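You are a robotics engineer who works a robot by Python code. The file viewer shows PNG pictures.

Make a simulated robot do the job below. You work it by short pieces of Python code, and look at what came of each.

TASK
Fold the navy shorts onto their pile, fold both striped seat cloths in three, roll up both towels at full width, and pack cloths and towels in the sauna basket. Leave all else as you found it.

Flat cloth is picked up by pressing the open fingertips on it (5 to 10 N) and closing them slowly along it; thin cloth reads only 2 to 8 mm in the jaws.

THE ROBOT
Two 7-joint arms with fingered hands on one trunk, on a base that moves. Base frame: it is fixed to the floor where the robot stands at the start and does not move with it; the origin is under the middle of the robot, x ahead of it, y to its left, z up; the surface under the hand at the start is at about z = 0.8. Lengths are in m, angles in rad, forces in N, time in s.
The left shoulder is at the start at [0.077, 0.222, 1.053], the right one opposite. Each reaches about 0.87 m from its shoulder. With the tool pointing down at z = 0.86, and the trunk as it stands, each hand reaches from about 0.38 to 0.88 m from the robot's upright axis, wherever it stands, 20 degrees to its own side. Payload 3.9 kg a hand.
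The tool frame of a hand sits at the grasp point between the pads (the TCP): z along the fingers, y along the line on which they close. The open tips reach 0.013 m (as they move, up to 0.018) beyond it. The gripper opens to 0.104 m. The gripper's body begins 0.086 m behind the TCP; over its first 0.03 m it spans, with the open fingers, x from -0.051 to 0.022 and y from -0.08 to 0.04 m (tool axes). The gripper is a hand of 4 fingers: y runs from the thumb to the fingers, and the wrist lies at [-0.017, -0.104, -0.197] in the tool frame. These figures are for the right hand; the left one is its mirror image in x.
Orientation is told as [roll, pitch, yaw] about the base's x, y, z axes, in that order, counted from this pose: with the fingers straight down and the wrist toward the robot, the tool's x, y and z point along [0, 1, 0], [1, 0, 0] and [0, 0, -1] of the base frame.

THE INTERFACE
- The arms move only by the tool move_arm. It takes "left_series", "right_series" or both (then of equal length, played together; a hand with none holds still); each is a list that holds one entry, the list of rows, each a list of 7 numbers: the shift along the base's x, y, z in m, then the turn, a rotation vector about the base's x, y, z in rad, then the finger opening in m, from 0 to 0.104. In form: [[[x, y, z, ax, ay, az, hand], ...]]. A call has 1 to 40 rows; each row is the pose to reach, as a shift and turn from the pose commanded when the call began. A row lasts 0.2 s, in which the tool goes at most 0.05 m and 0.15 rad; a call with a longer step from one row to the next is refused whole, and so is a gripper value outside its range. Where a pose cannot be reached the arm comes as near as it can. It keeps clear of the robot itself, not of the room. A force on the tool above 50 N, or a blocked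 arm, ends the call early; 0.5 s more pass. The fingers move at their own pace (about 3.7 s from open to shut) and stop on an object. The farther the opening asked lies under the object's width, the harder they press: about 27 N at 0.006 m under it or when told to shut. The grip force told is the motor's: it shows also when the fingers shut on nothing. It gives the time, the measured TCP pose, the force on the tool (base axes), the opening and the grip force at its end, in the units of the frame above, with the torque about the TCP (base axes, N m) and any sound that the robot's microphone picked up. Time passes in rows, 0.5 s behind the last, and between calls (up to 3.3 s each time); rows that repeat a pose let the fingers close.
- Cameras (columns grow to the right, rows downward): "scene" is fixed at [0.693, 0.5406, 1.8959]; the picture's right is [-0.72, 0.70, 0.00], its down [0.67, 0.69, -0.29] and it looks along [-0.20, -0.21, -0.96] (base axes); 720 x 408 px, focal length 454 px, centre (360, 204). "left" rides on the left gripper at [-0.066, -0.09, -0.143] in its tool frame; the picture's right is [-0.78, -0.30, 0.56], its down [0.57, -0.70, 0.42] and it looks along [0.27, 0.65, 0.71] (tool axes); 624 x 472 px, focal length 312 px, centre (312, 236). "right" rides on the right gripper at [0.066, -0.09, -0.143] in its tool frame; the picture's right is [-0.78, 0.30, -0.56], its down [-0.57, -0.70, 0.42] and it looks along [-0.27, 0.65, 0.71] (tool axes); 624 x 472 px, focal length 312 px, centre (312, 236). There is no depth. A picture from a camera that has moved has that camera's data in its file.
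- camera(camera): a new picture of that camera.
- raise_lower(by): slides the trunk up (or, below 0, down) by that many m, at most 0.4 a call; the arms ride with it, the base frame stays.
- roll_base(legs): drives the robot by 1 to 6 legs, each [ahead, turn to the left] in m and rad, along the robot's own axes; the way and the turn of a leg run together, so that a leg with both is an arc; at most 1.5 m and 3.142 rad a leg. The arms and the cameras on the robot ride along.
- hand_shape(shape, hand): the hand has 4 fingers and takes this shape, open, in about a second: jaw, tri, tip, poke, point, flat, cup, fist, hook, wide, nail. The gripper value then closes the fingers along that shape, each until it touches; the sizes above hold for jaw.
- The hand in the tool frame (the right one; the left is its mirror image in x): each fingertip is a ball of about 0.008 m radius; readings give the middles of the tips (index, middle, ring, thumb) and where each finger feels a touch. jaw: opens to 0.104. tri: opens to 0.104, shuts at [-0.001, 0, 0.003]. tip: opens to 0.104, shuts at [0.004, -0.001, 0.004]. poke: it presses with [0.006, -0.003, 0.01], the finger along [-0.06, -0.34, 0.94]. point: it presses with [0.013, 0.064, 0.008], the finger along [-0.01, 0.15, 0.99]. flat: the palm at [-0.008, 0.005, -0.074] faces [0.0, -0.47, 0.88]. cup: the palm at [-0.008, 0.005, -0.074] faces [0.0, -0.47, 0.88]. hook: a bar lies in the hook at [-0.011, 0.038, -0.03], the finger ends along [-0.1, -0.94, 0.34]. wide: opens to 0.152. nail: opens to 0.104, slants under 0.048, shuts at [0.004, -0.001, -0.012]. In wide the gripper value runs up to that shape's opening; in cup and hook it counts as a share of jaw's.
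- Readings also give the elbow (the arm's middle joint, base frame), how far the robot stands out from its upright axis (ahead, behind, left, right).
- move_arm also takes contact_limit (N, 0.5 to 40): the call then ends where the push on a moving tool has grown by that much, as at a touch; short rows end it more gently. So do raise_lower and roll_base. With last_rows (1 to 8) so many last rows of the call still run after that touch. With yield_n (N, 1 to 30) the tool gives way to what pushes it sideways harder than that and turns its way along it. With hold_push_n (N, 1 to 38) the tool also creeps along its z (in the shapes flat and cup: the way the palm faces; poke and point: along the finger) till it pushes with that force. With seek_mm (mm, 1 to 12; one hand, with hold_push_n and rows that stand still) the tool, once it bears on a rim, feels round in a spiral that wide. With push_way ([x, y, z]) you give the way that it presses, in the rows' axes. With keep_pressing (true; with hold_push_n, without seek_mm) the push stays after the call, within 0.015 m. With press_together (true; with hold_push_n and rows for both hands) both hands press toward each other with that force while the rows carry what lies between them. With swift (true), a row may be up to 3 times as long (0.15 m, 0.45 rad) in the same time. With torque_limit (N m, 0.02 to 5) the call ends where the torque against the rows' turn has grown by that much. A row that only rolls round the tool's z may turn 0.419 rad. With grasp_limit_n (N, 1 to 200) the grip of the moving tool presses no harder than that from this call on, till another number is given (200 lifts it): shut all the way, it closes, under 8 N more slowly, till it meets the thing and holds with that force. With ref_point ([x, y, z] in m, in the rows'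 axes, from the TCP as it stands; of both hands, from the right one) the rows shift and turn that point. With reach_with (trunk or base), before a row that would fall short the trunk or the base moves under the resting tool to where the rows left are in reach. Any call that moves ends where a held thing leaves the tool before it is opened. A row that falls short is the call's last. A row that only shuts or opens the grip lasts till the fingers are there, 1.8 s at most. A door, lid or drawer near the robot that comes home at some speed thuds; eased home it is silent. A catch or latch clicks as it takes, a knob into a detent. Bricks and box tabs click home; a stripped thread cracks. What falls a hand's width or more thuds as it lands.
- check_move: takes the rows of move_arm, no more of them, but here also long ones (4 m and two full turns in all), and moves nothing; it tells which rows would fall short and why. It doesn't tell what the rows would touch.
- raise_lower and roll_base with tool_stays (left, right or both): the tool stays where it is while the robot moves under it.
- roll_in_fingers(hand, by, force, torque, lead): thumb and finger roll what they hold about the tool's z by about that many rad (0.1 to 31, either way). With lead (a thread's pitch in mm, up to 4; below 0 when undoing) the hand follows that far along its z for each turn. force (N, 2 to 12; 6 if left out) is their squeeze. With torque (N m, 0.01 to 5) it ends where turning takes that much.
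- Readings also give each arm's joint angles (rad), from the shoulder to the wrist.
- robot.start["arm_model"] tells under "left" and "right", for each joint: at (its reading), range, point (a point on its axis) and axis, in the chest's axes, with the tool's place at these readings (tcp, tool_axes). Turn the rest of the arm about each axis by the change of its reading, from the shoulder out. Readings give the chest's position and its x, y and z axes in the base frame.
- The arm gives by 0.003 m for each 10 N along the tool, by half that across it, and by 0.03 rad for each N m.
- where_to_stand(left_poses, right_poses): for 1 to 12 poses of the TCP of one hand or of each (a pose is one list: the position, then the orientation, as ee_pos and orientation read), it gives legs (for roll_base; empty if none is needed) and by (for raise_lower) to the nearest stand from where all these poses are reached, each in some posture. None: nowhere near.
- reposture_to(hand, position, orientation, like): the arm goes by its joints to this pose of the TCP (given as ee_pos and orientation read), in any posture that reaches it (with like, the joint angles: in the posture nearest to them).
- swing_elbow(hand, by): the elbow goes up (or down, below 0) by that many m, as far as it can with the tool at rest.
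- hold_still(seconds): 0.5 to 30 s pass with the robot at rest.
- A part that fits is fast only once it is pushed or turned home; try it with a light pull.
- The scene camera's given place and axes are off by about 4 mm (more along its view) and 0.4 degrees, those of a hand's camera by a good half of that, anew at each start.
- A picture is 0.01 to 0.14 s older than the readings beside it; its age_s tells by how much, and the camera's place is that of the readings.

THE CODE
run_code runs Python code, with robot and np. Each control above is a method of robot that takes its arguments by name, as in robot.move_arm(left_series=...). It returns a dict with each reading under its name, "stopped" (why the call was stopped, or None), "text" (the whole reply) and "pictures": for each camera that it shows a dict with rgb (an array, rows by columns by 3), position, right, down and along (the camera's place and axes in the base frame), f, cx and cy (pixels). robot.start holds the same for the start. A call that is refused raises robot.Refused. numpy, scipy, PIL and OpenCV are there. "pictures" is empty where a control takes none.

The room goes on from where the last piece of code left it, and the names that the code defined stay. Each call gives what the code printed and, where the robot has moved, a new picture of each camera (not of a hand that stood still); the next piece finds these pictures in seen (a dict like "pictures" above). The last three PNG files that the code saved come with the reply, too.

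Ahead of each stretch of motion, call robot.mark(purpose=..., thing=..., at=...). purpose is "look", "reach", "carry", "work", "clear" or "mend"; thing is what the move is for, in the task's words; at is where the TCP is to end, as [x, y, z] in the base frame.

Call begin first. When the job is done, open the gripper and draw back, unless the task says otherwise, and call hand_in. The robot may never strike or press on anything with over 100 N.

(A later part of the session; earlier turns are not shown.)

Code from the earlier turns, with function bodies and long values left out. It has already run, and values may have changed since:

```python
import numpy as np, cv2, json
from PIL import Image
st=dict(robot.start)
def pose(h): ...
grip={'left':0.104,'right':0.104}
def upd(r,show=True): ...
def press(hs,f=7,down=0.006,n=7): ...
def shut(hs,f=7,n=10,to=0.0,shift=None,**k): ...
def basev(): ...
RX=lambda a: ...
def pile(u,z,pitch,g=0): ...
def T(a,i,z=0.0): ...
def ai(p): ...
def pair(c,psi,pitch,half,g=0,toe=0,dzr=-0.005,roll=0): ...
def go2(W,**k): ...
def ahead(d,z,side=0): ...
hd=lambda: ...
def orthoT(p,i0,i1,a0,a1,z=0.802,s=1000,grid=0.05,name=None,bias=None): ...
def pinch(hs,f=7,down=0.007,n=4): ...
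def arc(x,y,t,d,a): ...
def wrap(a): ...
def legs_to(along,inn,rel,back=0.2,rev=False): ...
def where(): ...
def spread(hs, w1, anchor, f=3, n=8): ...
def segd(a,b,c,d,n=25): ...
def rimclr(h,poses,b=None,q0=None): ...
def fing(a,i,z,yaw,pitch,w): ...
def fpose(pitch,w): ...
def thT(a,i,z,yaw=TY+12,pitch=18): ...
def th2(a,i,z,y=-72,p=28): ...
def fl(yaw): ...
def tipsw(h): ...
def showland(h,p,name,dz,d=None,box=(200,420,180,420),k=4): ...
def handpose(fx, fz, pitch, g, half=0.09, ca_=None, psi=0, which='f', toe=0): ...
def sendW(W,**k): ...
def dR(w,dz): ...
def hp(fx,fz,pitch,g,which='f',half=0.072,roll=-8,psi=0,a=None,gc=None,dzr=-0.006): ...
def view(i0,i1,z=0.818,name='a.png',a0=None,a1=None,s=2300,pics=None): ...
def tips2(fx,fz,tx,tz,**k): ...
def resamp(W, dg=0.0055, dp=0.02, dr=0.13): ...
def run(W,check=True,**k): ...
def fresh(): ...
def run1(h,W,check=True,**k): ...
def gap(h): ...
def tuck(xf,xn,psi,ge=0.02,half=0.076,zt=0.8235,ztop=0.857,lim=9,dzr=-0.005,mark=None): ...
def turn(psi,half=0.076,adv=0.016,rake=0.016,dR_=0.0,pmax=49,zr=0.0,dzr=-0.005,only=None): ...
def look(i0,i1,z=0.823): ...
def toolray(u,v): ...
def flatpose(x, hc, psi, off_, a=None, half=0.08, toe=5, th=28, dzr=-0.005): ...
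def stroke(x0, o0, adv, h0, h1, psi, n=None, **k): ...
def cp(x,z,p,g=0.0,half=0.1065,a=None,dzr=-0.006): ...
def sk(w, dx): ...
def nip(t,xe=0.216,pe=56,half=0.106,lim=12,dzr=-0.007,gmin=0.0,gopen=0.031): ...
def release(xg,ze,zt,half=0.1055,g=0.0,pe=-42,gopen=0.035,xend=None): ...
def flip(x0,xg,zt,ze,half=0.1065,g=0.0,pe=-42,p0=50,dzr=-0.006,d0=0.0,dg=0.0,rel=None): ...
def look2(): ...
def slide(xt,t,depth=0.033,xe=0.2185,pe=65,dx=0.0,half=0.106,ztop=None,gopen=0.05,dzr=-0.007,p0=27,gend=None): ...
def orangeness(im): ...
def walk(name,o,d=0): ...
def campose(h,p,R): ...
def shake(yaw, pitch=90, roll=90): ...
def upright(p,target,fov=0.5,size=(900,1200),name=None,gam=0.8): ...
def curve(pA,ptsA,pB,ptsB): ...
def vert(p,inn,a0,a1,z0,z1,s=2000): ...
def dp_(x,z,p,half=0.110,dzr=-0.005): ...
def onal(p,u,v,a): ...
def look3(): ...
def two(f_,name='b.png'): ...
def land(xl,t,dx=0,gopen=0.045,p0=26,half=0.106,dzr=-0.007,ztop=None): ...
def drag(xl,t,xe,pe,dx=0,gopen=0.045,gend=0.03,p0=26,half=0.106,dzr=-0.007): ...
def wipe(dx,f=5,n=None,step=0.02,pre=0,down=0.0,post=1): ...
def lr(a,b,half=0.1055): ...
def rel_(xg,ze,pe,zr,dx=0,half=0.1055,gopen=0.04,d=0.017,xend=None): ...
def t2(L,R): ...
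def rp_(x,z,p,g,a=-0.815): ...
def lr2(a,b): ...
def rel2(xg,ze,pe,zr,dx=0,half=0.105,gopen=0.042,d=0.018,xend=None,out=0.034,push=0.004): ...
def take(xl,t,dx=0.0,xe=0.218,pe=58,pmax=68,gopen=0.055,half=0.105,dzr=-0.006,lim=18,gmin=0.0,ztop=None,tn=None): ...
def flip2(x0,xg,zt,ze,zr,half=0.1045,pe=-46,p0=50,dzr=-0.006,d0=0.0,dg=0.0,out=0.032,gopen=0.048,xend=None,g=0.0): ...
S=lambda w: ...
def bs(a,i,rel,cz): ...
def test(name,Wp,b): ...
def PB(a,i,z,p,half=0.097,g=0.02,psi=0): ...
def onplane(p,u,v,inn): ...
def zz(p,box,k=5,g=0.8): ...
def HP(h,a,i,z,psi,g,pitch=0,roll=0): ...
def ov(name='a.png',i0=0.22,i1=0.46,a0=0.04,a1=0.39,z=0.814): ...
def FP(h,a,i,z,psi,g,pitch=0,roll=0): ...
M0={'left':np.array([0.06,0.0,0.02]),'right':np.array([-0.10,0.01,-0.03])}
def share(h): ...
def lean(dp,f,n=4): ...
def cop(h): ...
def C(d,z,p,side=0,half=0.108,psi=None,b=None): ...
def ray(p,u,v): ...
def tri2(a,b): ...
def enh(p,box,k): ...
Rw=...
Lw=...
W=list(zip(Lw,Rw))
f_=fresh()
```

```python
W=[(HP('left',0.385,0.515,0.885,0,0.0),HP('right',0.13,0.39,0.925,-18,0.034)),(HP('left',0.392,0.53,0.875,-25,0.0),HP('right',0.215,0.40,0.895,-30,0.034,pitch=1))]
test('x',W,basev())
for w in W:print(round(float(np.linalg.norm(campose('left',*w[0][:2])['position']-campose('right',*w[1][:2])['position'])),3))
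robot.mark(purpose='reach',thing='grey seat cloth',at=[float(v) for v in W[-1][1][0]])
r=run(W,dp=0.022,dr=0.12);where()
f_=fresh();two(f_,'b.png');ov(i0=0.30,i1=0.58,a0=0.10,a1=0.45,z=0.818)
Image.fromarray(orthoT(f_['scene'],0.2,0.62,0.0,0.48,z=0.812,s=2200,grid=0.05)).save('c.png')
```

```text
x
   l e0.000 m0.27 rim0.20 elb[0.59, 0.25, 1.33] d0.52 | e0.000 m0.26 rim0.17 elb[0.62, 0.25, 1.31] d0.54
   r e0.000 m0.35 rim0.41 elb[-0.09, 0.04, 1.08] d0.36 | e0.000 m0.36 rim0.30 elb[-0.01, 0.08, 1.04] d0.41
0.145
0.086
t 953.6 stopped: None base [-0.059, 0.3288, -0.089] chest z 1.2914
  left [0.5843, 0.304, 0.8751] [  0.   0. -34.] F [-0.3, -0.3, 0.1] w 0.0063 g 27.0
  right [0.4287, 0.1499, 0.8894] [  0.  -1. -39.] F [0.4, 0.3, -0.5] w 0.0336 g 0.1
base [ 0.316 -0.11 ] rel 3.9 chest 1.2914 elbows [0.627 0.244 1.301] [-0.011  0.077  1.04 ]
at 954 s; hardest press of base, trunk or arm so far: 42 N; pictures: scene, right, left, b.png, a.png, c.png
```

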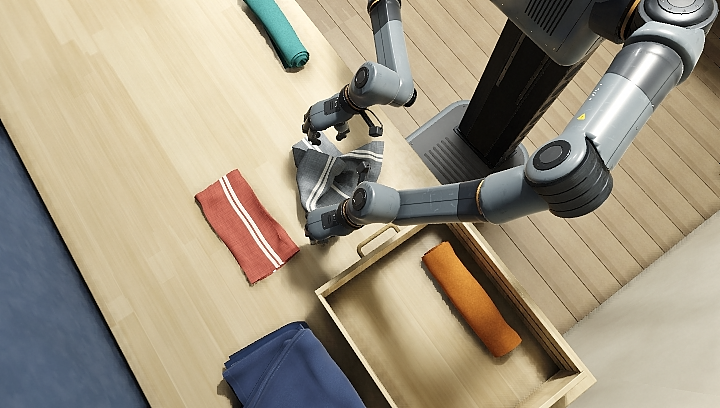

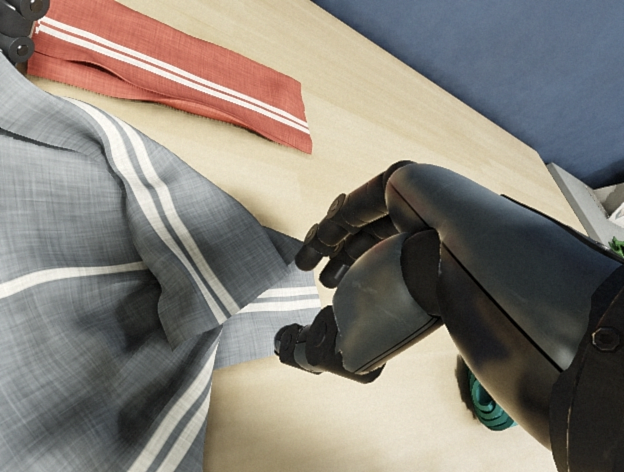

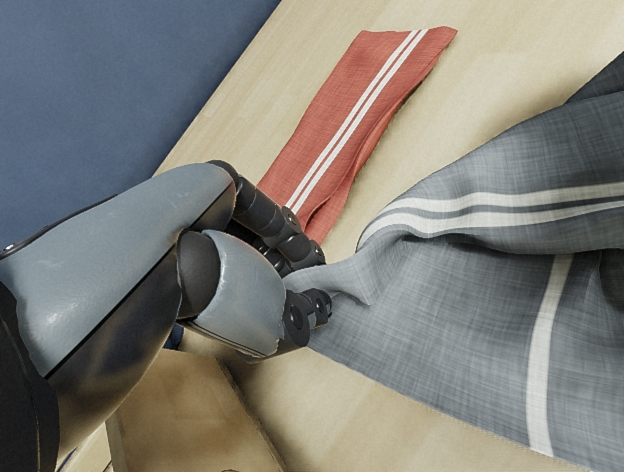

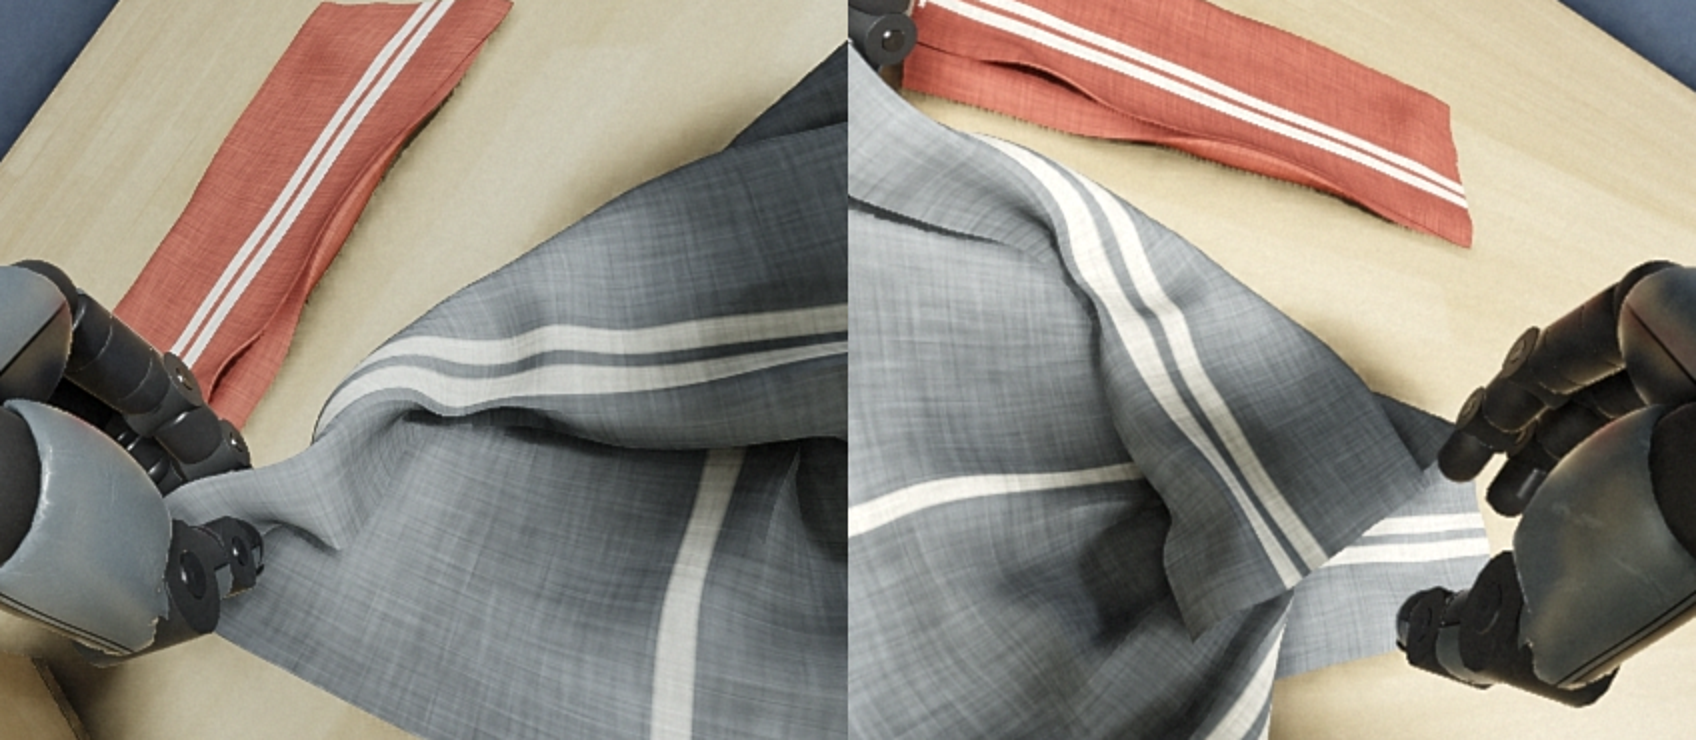

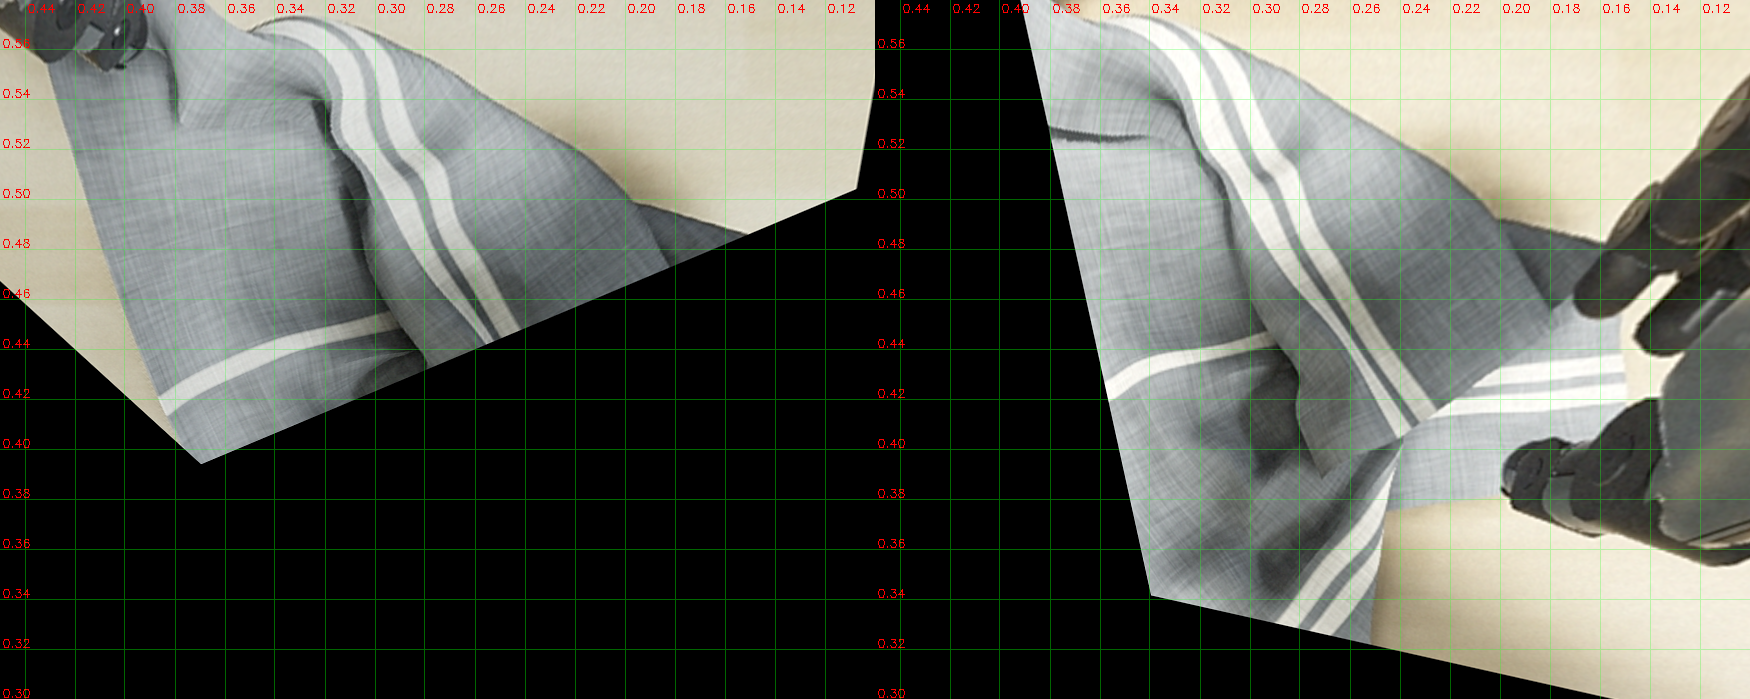

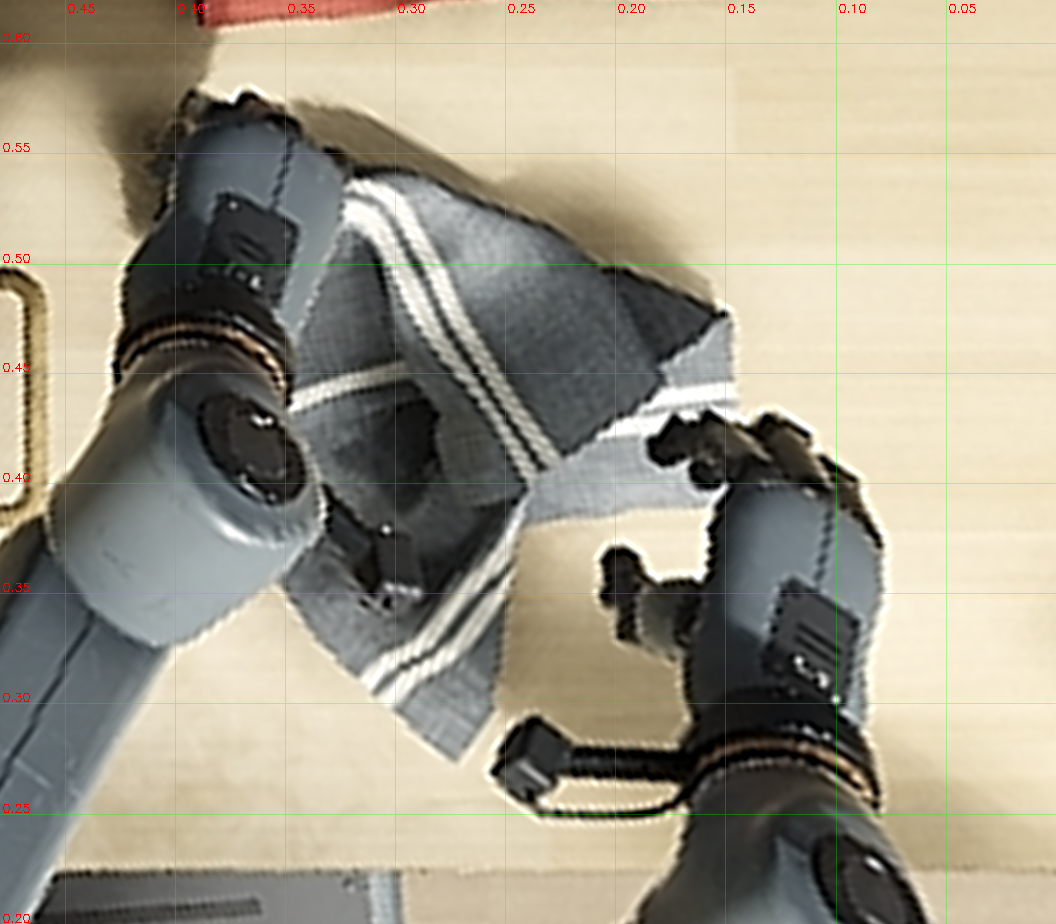

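```python
Image.fromarray(enh(f_['right'],(60,330,210,472),5)).save('a.png')
Image.fromarray(zz(f_['right'],(60,330,210,472),5,0.5)).save('b.png')
Image.fromarray(zz(f_['scene'],(285,395,125,215),11,0.7)).save('c.png')
```

```text
at 954 s; hardest press of base, trunk or arm so far: 42 N; pictures: a.png, b.png, c.png
```

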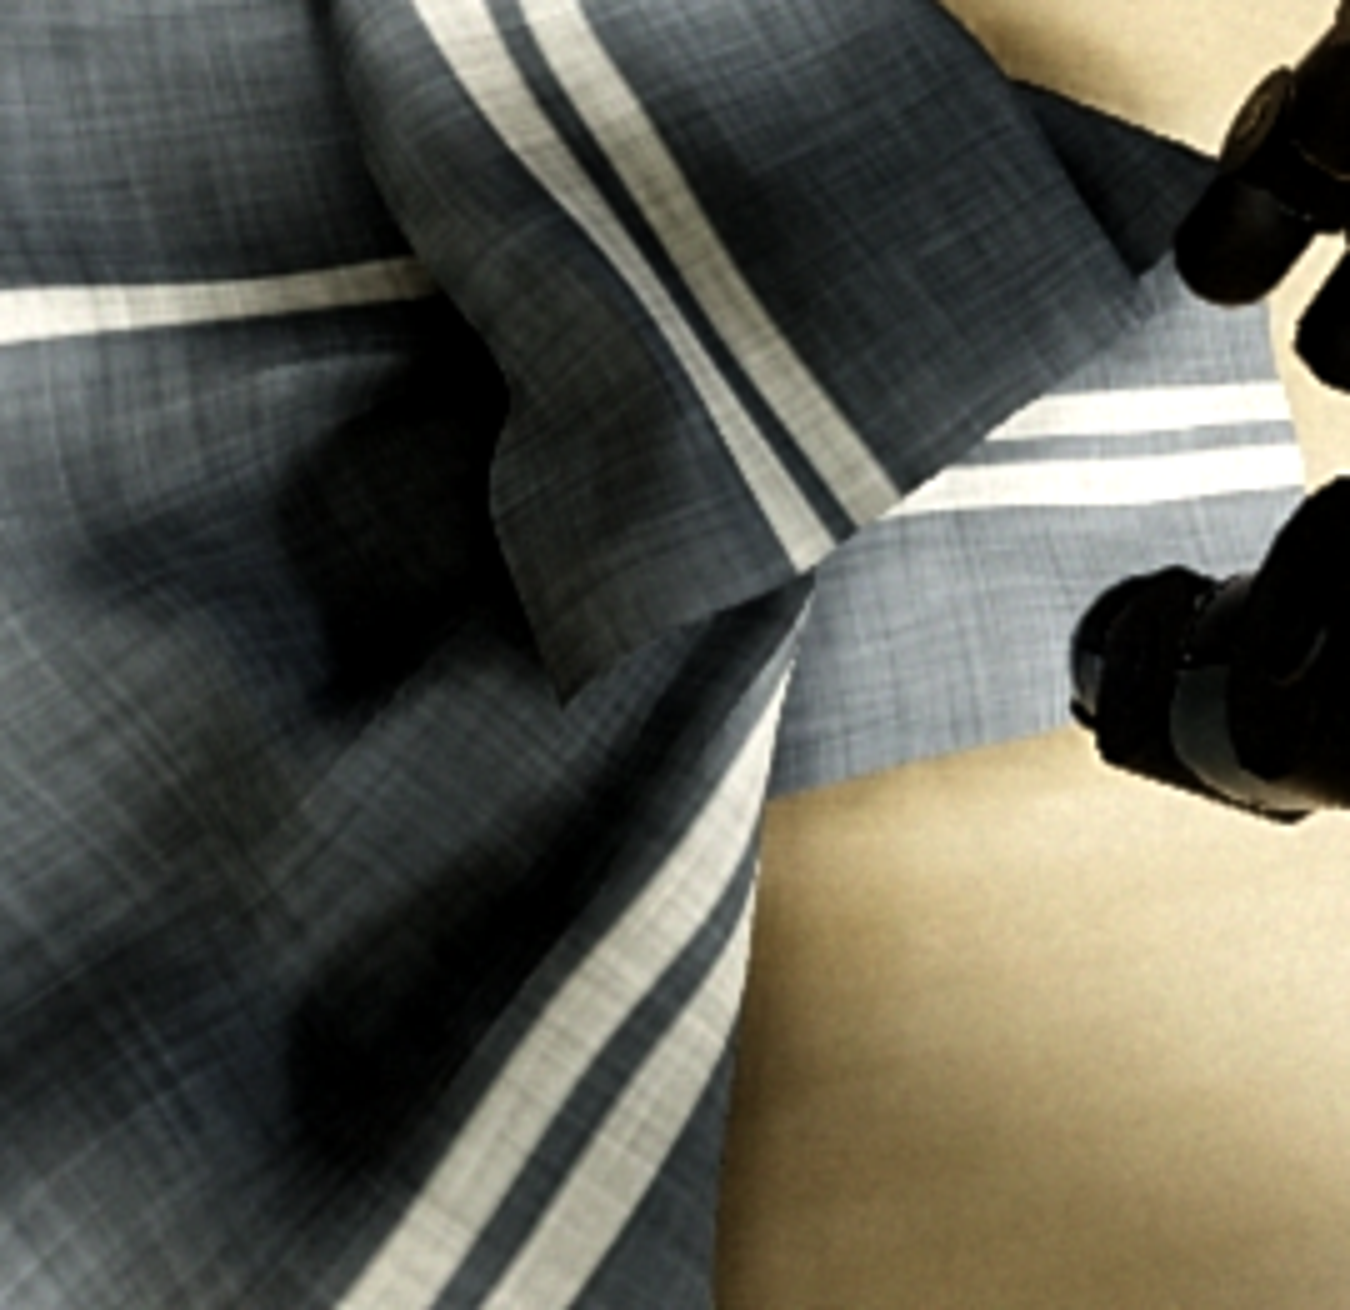

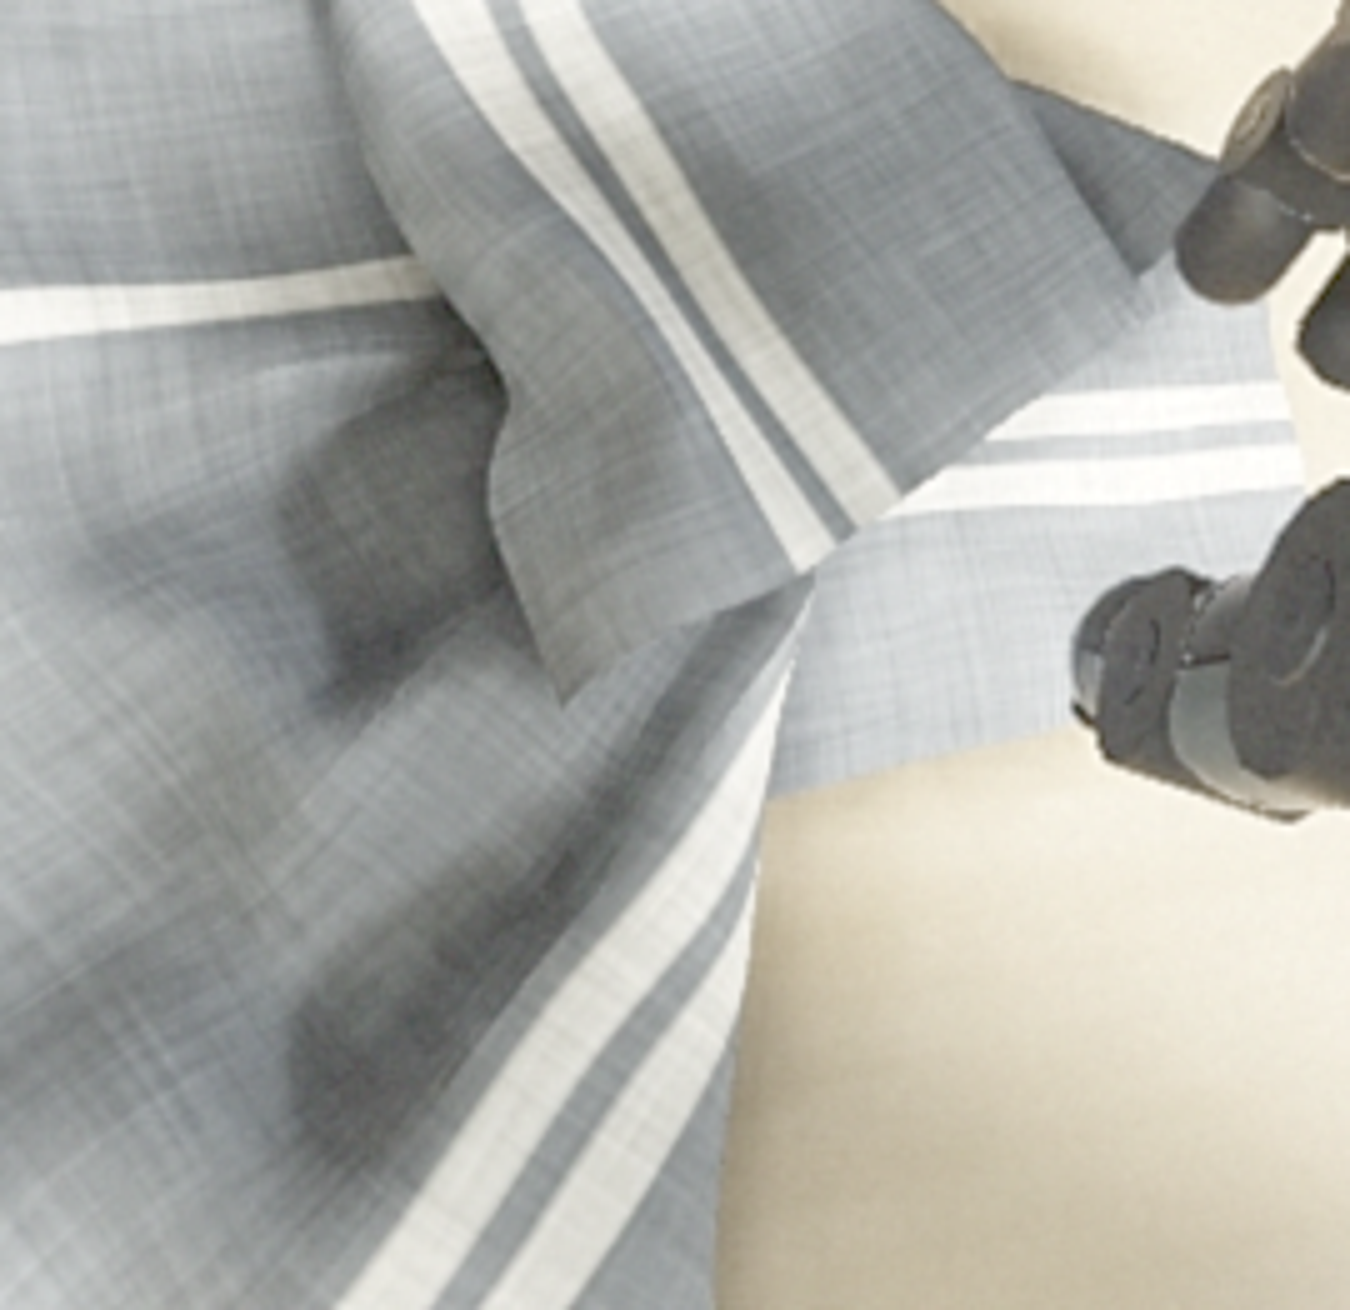

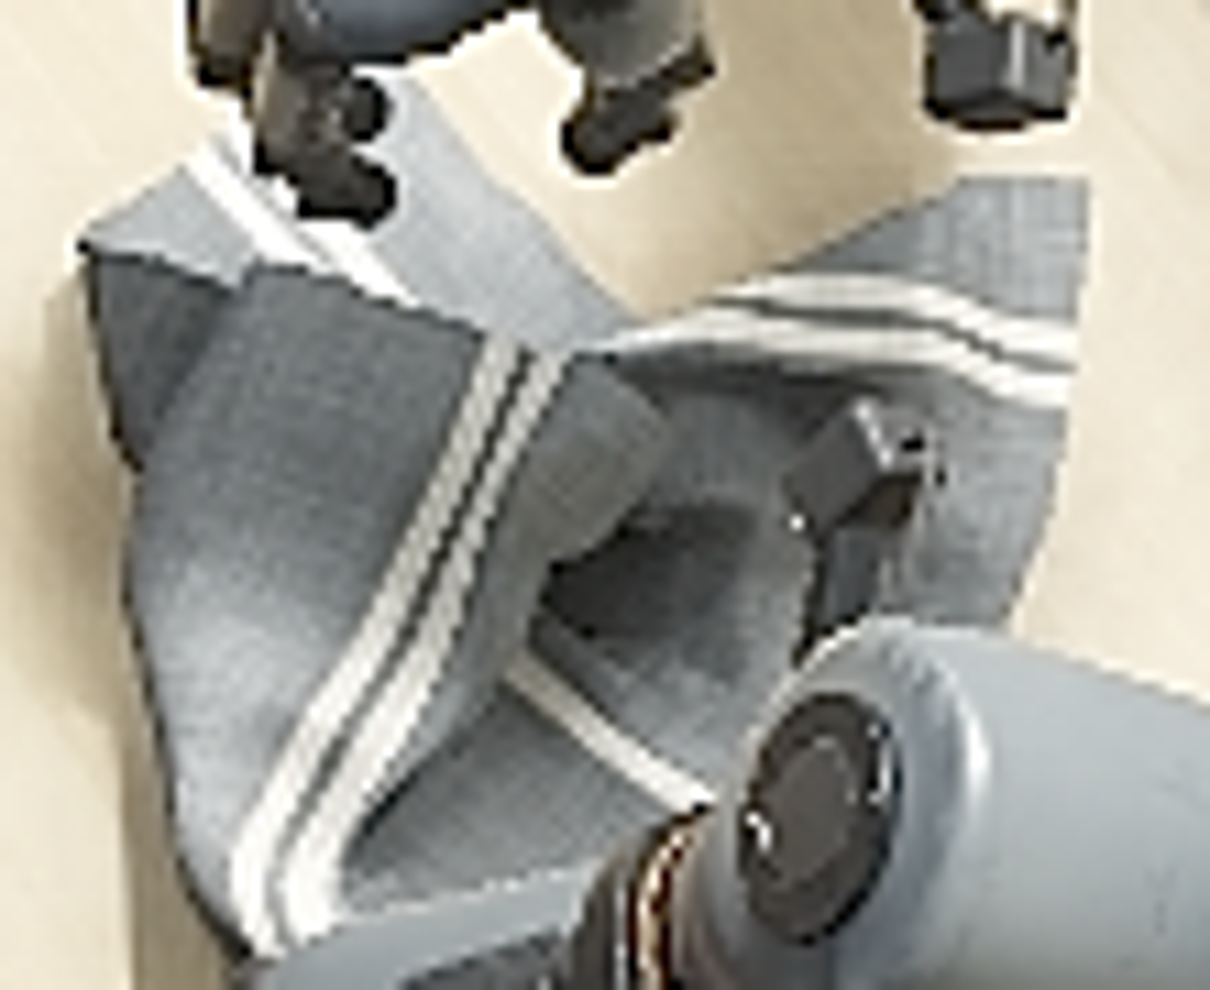

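```python
print(tri2((f_['right'],230,318),(f_['scene'],333.2,156.7)),tri2((f_['right'],289,268),(f_['scene'],307,150)),tri2((f_['right'],173,351),(f_['scene'],346,163)))
W=[HP('right',0.175,0.405,0.865,-20,0.031,pitch=1.5),HP('right',0.164,0.413,0.84,-12,0.030,pitch=1.8)]
robot.mark(purpose='reach',thing='grey seat cloth',at=[float(v) for v in W[-1][0]])
r=run1('right',[(None,w) for w in W],dp=0.016,dr=0.12)
f_=fresh();showland('right',f_['right'],'c.png',0.801,box=(190,410,200,420))
```

```text
(array([0.243, 0.402, 0.84 ]), 0.001) (array([0.187, 0.445, 0.83 ]), 0.0033) (array([0.275, 0.385, 0.838]), 0.0018)
t 955.5 stopped: None base [-0.059, 0.3288, -0.089] chest z 1.2914
  left [0.5844, 0.3036, 0.8754] [  0.  -0. -34.] F [0.0, -0.3, 0.1] w 0.0063 g 27.1
  right [0.4333, 0.0975, 0.8339] [ -0.  -1. -21.] F [0.8, 0.4, -0.6] w 0.0317 g 0.1
right [0.168 0.438 0.83 ]
right [0.149 0.434 0.831]
right [0.129 0.429 0.834]
right [0.17  0.39  0.831]
at 956 s; hardest press of base, trunk or arm so far: 42 N; pictures: scene, right, c.png
```

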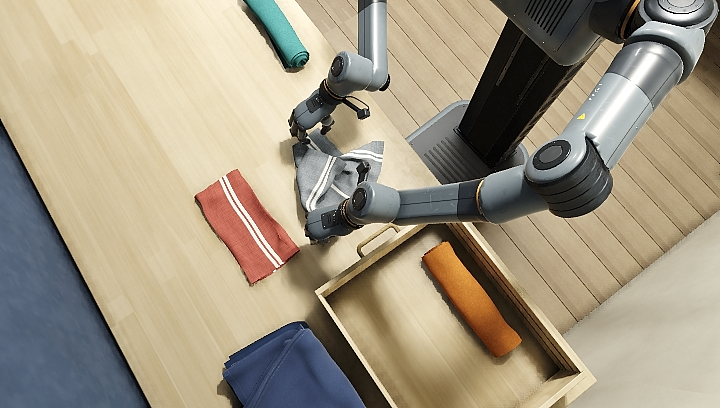

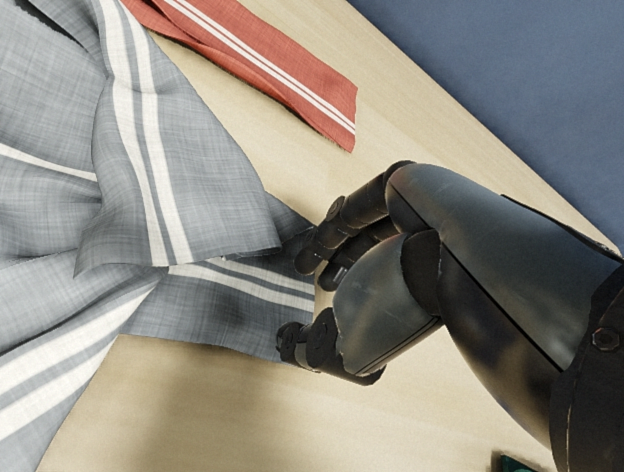

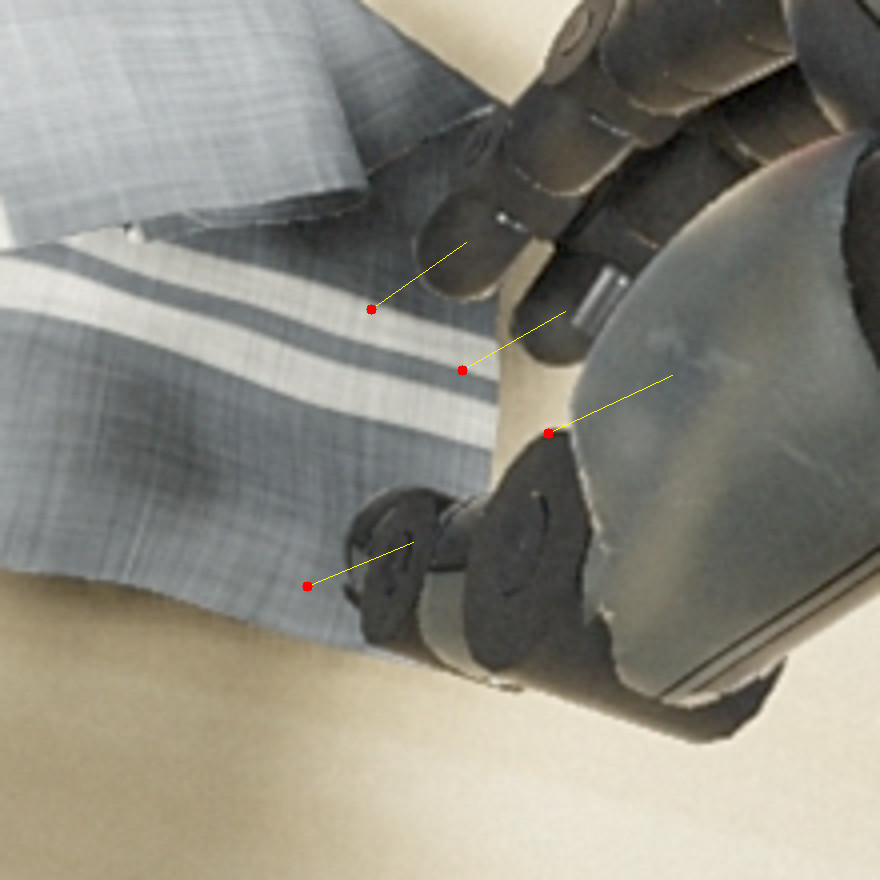

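```python
import inspect
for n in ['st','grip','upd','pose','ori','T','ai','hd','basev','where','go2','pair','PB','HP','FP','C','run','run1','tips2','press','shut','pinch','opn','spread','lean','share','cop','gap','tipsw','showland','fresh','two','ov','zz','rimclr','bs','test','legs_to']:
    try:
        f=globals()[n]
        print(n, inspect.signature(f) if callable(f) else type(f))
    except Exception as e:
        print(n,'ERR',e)
f_=fresh()
from PIL import Image
Image.fromarray(f_['scene']['rgb']).resize((1440,816)).save('scene.png')
two(f_)
```

```text
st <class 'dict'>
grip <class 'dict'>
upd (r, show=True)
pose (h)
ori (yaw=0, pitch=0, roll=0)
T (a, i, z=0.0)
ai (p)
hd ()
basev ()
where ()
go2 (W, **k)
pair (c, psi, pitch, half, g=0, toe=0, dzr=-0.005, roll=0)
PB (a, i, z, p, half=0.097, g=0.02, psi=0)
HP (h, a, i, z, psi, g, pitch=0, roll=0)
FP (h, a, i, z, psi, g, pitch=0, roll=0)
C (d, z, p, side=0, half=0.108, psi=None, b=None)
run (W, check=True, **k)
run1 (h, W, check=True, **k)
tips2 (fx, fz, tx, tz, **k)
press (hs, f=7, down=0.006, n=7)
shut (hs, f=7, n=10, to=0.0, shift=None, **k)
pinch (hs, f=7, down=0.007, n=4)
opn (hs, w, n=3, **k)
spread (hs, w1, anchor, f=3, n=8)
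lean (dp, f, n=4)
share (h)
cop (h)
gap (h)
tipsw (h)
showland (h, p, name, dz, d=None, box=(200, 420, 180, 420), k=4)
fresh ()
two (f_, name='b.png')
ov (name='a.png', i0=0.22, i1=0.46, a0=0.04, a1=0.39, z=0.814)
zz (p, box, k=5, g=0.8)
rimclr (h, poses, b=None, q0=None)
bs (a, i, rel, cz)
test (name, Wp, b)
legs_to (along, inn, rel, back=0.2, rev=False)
at 956 s; hardest press of base, trunk or arm so far: 42 N; pictures: scene.png, b.png
```

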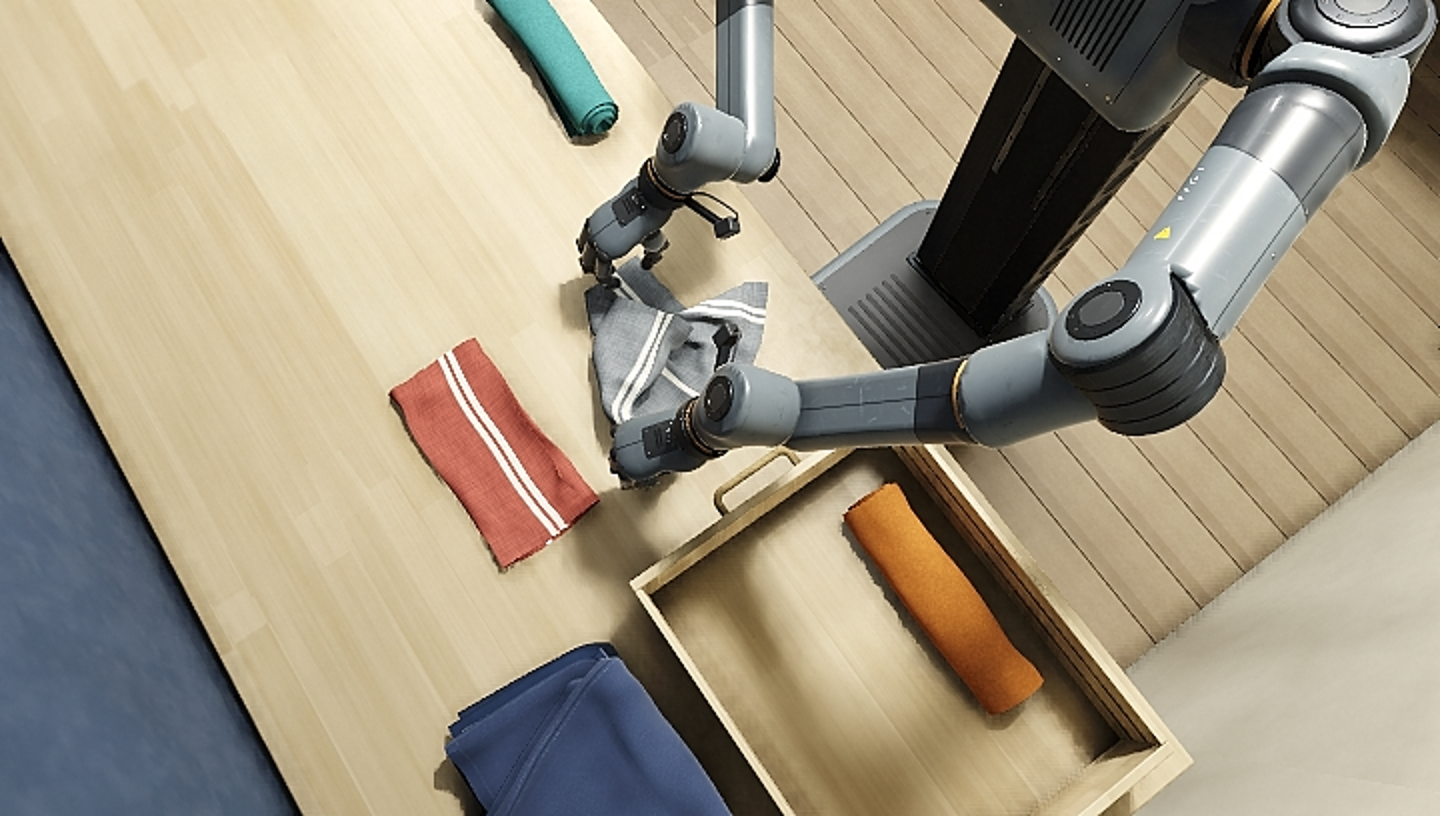

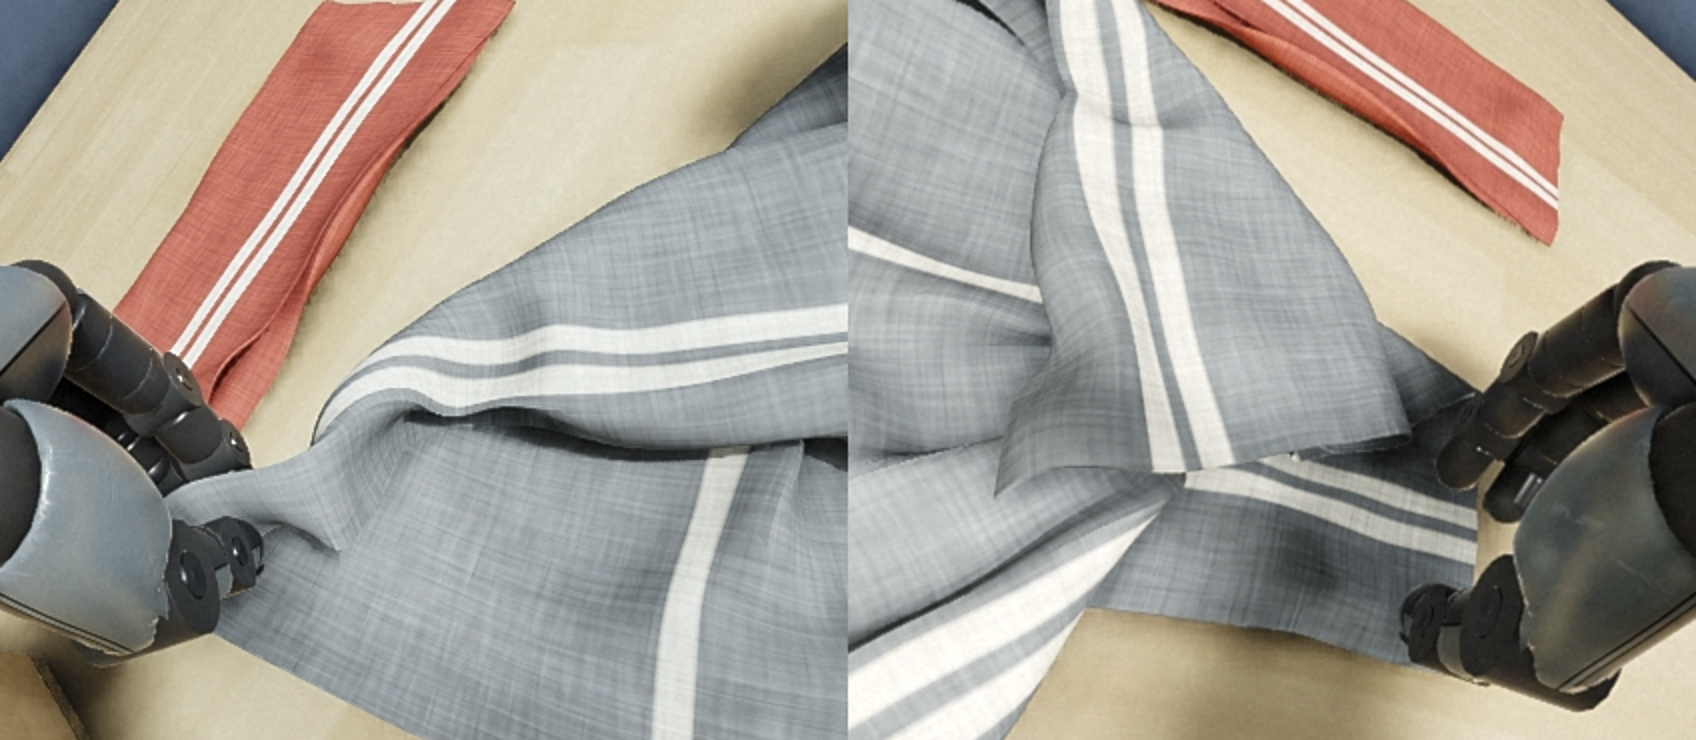

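```python
where()
print(st.keys())
```

```text
base [ 0.316 -0.11 ] rel 3.9 chest 1.2914 elbows [0.627 0.244 1.301] [-0.069  0.053  1.066]
dict_keys(['stopped', 'text', 'time_s', 'left_ee_pos', 'left_orientation', 'left_force', 'left_moment', 'left_gripper_width', 'left_grip_force', 'left_shape', 'left_fingertips', 'left_joint angles', 'left_elbow', 'right_ee_pos', 'right_orientation', 'right_force', 'right_moment', 'right_gripper_width', 'right_grip_force', 'right_shape', 'right_fingertips', 'right_joint angles', 'right_elbow', 'trunk travel left (down, up)', 'robot x, y, heading', 'stands out', 'chest position', 'chest axes', 'pictures', 'arm_model', "left joints allow a turn about the tool's z of", "right joints allow a turn about the tool's z of", 'left_mean force', 'right_mean force', 'left hand out of reach, approached as far as the arm can', 'stopped in row 2 (left hand)', 'the left forearm leant on something, up to 45 N', 'hardest press of base, trunk or arm so far', 'stops so far', 'stopped in row 7 (left hand)', 'the left forearm leant on something, up to 6 N', 'right_touch', 'stopped in row 1 (right hand)', 'left_touch', 'taken', 'the right forearm leant on something, up to 14 N', 'the left forearm leant on something, up to 20 N', 'the right forearm leant on something, up to 7 N'])
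at 956 s; hardest press of base, trunk or arm so far: 42 N; pictures: none, as the robot has not moved
```

```python
robot.mark(purpose='reach',thing='grey striped seat cloth (corner)',at=[float(x) for x in T(0.164,0.413,0.812)])
print(ai(pose('right')[0]))
run1('right',[(None,HP('right',0.164,0.413,0.826,-12,0.030,1.8))])
press(['right'],f=8,down=0.008)
print(share('right'),cop('right'),ai(pose('right')[0]))
print(st.get('right_touch'))
```

```text
[0.164 0.413 0.834]
t 956.2 stopped: None base [-0.059, 0.3288, -0.089] chest z 1.2922
  left [0.5844, 0.3036, 0.8752] [  0.  -0. -34.] F [-0.2, -0.4, 0.1] w 0.0063 g 27.7
  right [0.4335, 0.0979, 0.8195] [  0.  -2. -21.] F [0.7, 0.6, -0.5] w 0.0317 g 0.0
t 958.1 stopped: None base [-0.059, 0.3288, -0.089] chest z 1.2924
  left [0.5838, 0.3038, 0.876] [  0.  -0. -34.] F [-0.2, -0.5, 0.1] w 0.0063 g 27.0
  right [0.4352, 0.097, 0.8091] [  0.  -2. -21.] F [1.9, 0.2, 8.3] w 0.0199 g 1.0
F 8.3, centre of press -17 mm ahead of TCP (tips at +-23) -0.7485567357081311 [0.164 0.415 0.809]
[None, None, None, [0.0027, -0.026, 0.0136]]
at 958 s; hardest press of base, trunk or arm so far: 42 N; pictures: scene, right
```

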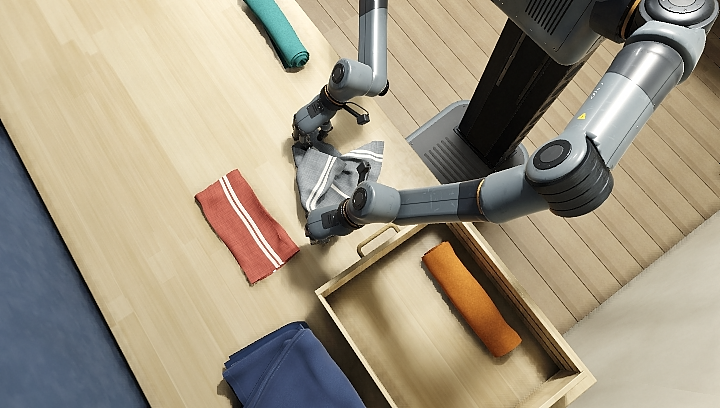

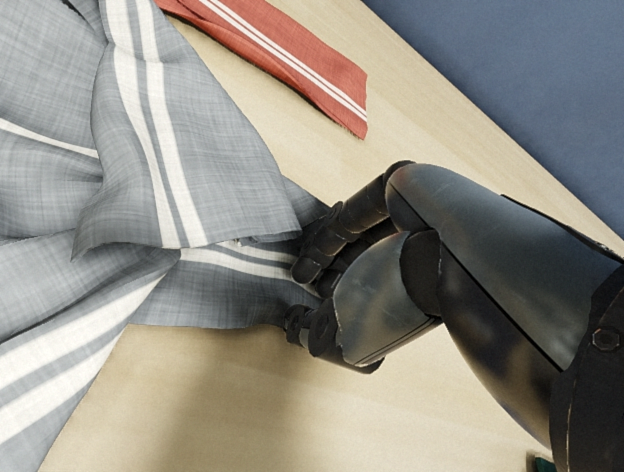

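```python
print(np.array(st['right_fingertips']))
lean({'right':-1.3},8)
print(share('right'),cop('right'),ai(pose('right')[0]),st['right_gripper_width'])
print(st.get('right_touch'));print(np.array(st['right_fingertips']))
```

```text
[[ 0.0074  0.0157  0.0029]
 [-0.0109  0.0165  0.0042]
 [-0.0297  0.012   0.0003]
 [ 0.001  -0.0147  0.0016]]
F 8.6, centre of press -17 mm ahead of TCP (tips at +-23) -0.7513363111781356 [0.164 0.415 0.809] 0.0204
[None, None, None, [0.0027, -0.026, 0.0136]]
[[ 0.0074  0.0157  0.0029]
 [-0.0107  0.0156  0.0028]
 [-0.0294  0.0114  0.    ]
 [ 0.     -0.0149  0.0007]]
at 959 s; hardest press of base, trunk or arm so far: 42 N; pictures: scene
```

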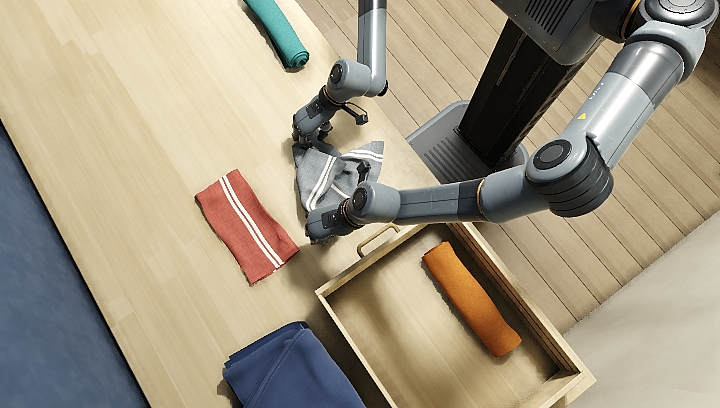

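```python
print(st['text'][:2500]);print(M0,grip)
f_=fresh()
zz(f_['right'],(220,400,200,380),5).save('a.png') if hasattr(zz(f_['right'],(220,400,200,380),5),'save') else Image.fromarray(zz(f_['right'],(220,400,200,380),5)).save('a.png')
```

```text
time_s: 959.1
left_ee_pos: [0.5836, 0.3037, 0.8761]
left_orientation: [0.0, -0.002, -0.591]
left_force: [-0.2, -0.5, 0.1]
left_mean force: [-0.1, -0.45, 0.11]
left_moment: [0.08, 0.0, 0.03]
left_gripper_width: 0.0063
left_grip_force: 27.0
left_shape: jaw
left_fingertips: [[-0.0077, 0.0117, 0.0042], [0.0112, 0.0121, 0.0044], [0.0309, 0.0054, -0.0006], [-0.0004, -0.0024, 0.0003]]
left_joint angles: [1.529, 0.602, -2.22, 1.419, 0.483, -0.271, 1.733]
left_elbow: [0.3391, 0.5812, 1.301]
right_ee_pos: [0.4357, 0.097, 0.809]
right_orientation: [0.004, -0.02, -0.368]
right_force: [2.2, 0.2, 8.6]
right_mean force: [2.14, 0.12, 7.57]
right_moment: [-0.05, 0.15, -0.04]
right_gripper_width: 0.0204
right_grip_force: 0.0
right_shape: jaw
right_fingertips: [[0.0074, 0.0157, 0.0029], [-0.0107, 0.0156, 0.0028], [-0.0294, 0.0114, 0.0], [0.0, -0.0149, 0.0007]]
right_joint angles: [0.162, 0.693, -0.871, 1.792, -0.096, -1.141, 1.365]
right_elbow: [0.0438, -0.0701, 1.0621]
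right joints allow a turn about the tool's z of: [2.094, -1.222]
trunk travel left (down, up): [-0.745, 0.195]
robot x, y, heading: [-0.059, 0.3288, -0.089]
stands out: [0.7, 0.24, 0.36, 0.47]
chest position: [-0.0582, 0.3292, 1.2924]
chest axes: [[0.996, -0.0897, 0.0007], [0.0897, 0.996, -0.0003], [-0.0007, 0.0004, 1.0]]
hardest press of base, trunk or arm so far: 42 N
stops so far: 1
{'left': array([0.06, 0.  , 0.02]), 'right': array([-0.1 ,  0.01, -0.03])} {'left': 0.0, 'right': 0.03}
at 959 s; hardest press of base, trunk or arm so far: 42 N; pictures: a.png
```

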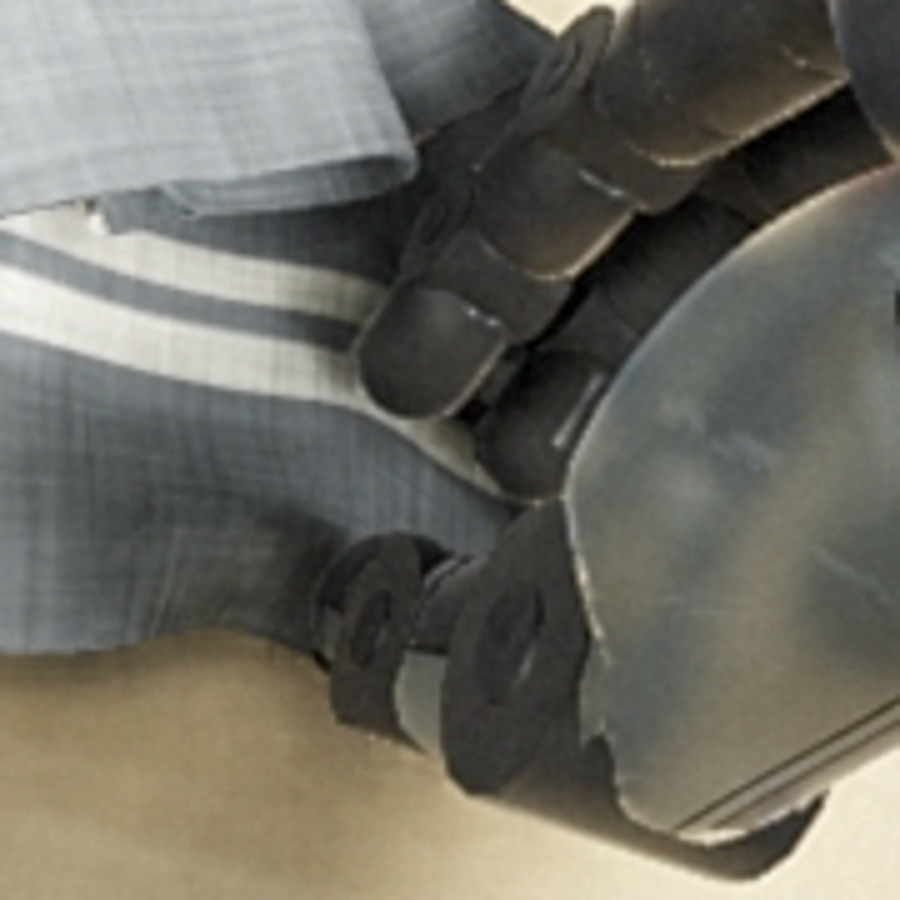

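```python
grip['right']=0.016
shut(['right'],f=7,n=4)
print(gap('right'),np.array(st['right_fingertips']))
f_=fresh()
o=zz(f_['right'],(220,400,200,380),5)
(o if hasattr(o,'save') else Image.fromarray(o)).save('a.png')
```

```text
t 960.4 stopped: stopped in row 2 (right hand): the held thing left the tool; the commanded pose is now the measured one base [-0.0591, 0.3288, -0.089] chest z 1.2921
  left [0.5842, 0.3034, 0.8756] [  0.  -0. -34.] F [-0.2, -0.3, 0.1] w 0.0063 g 26.9
  right [0.4358, 0.0966, 0.8084] [  0.  -1. -21.] F [0.5, 0.8, 2.5] w 0.0042 g 23.4
-0.009250000000000001 [[ 0.0065  0.007   0.0028]
 [-0.0101  0.0067  0.0018]
 [-0.0299  0.0064  0.0002]
 [-0.0001 -0.0009 -0.0001]]
at 961 s; hardest press of base, trunk or arm so far: 42 N; pictures: scene, right, a.png
```

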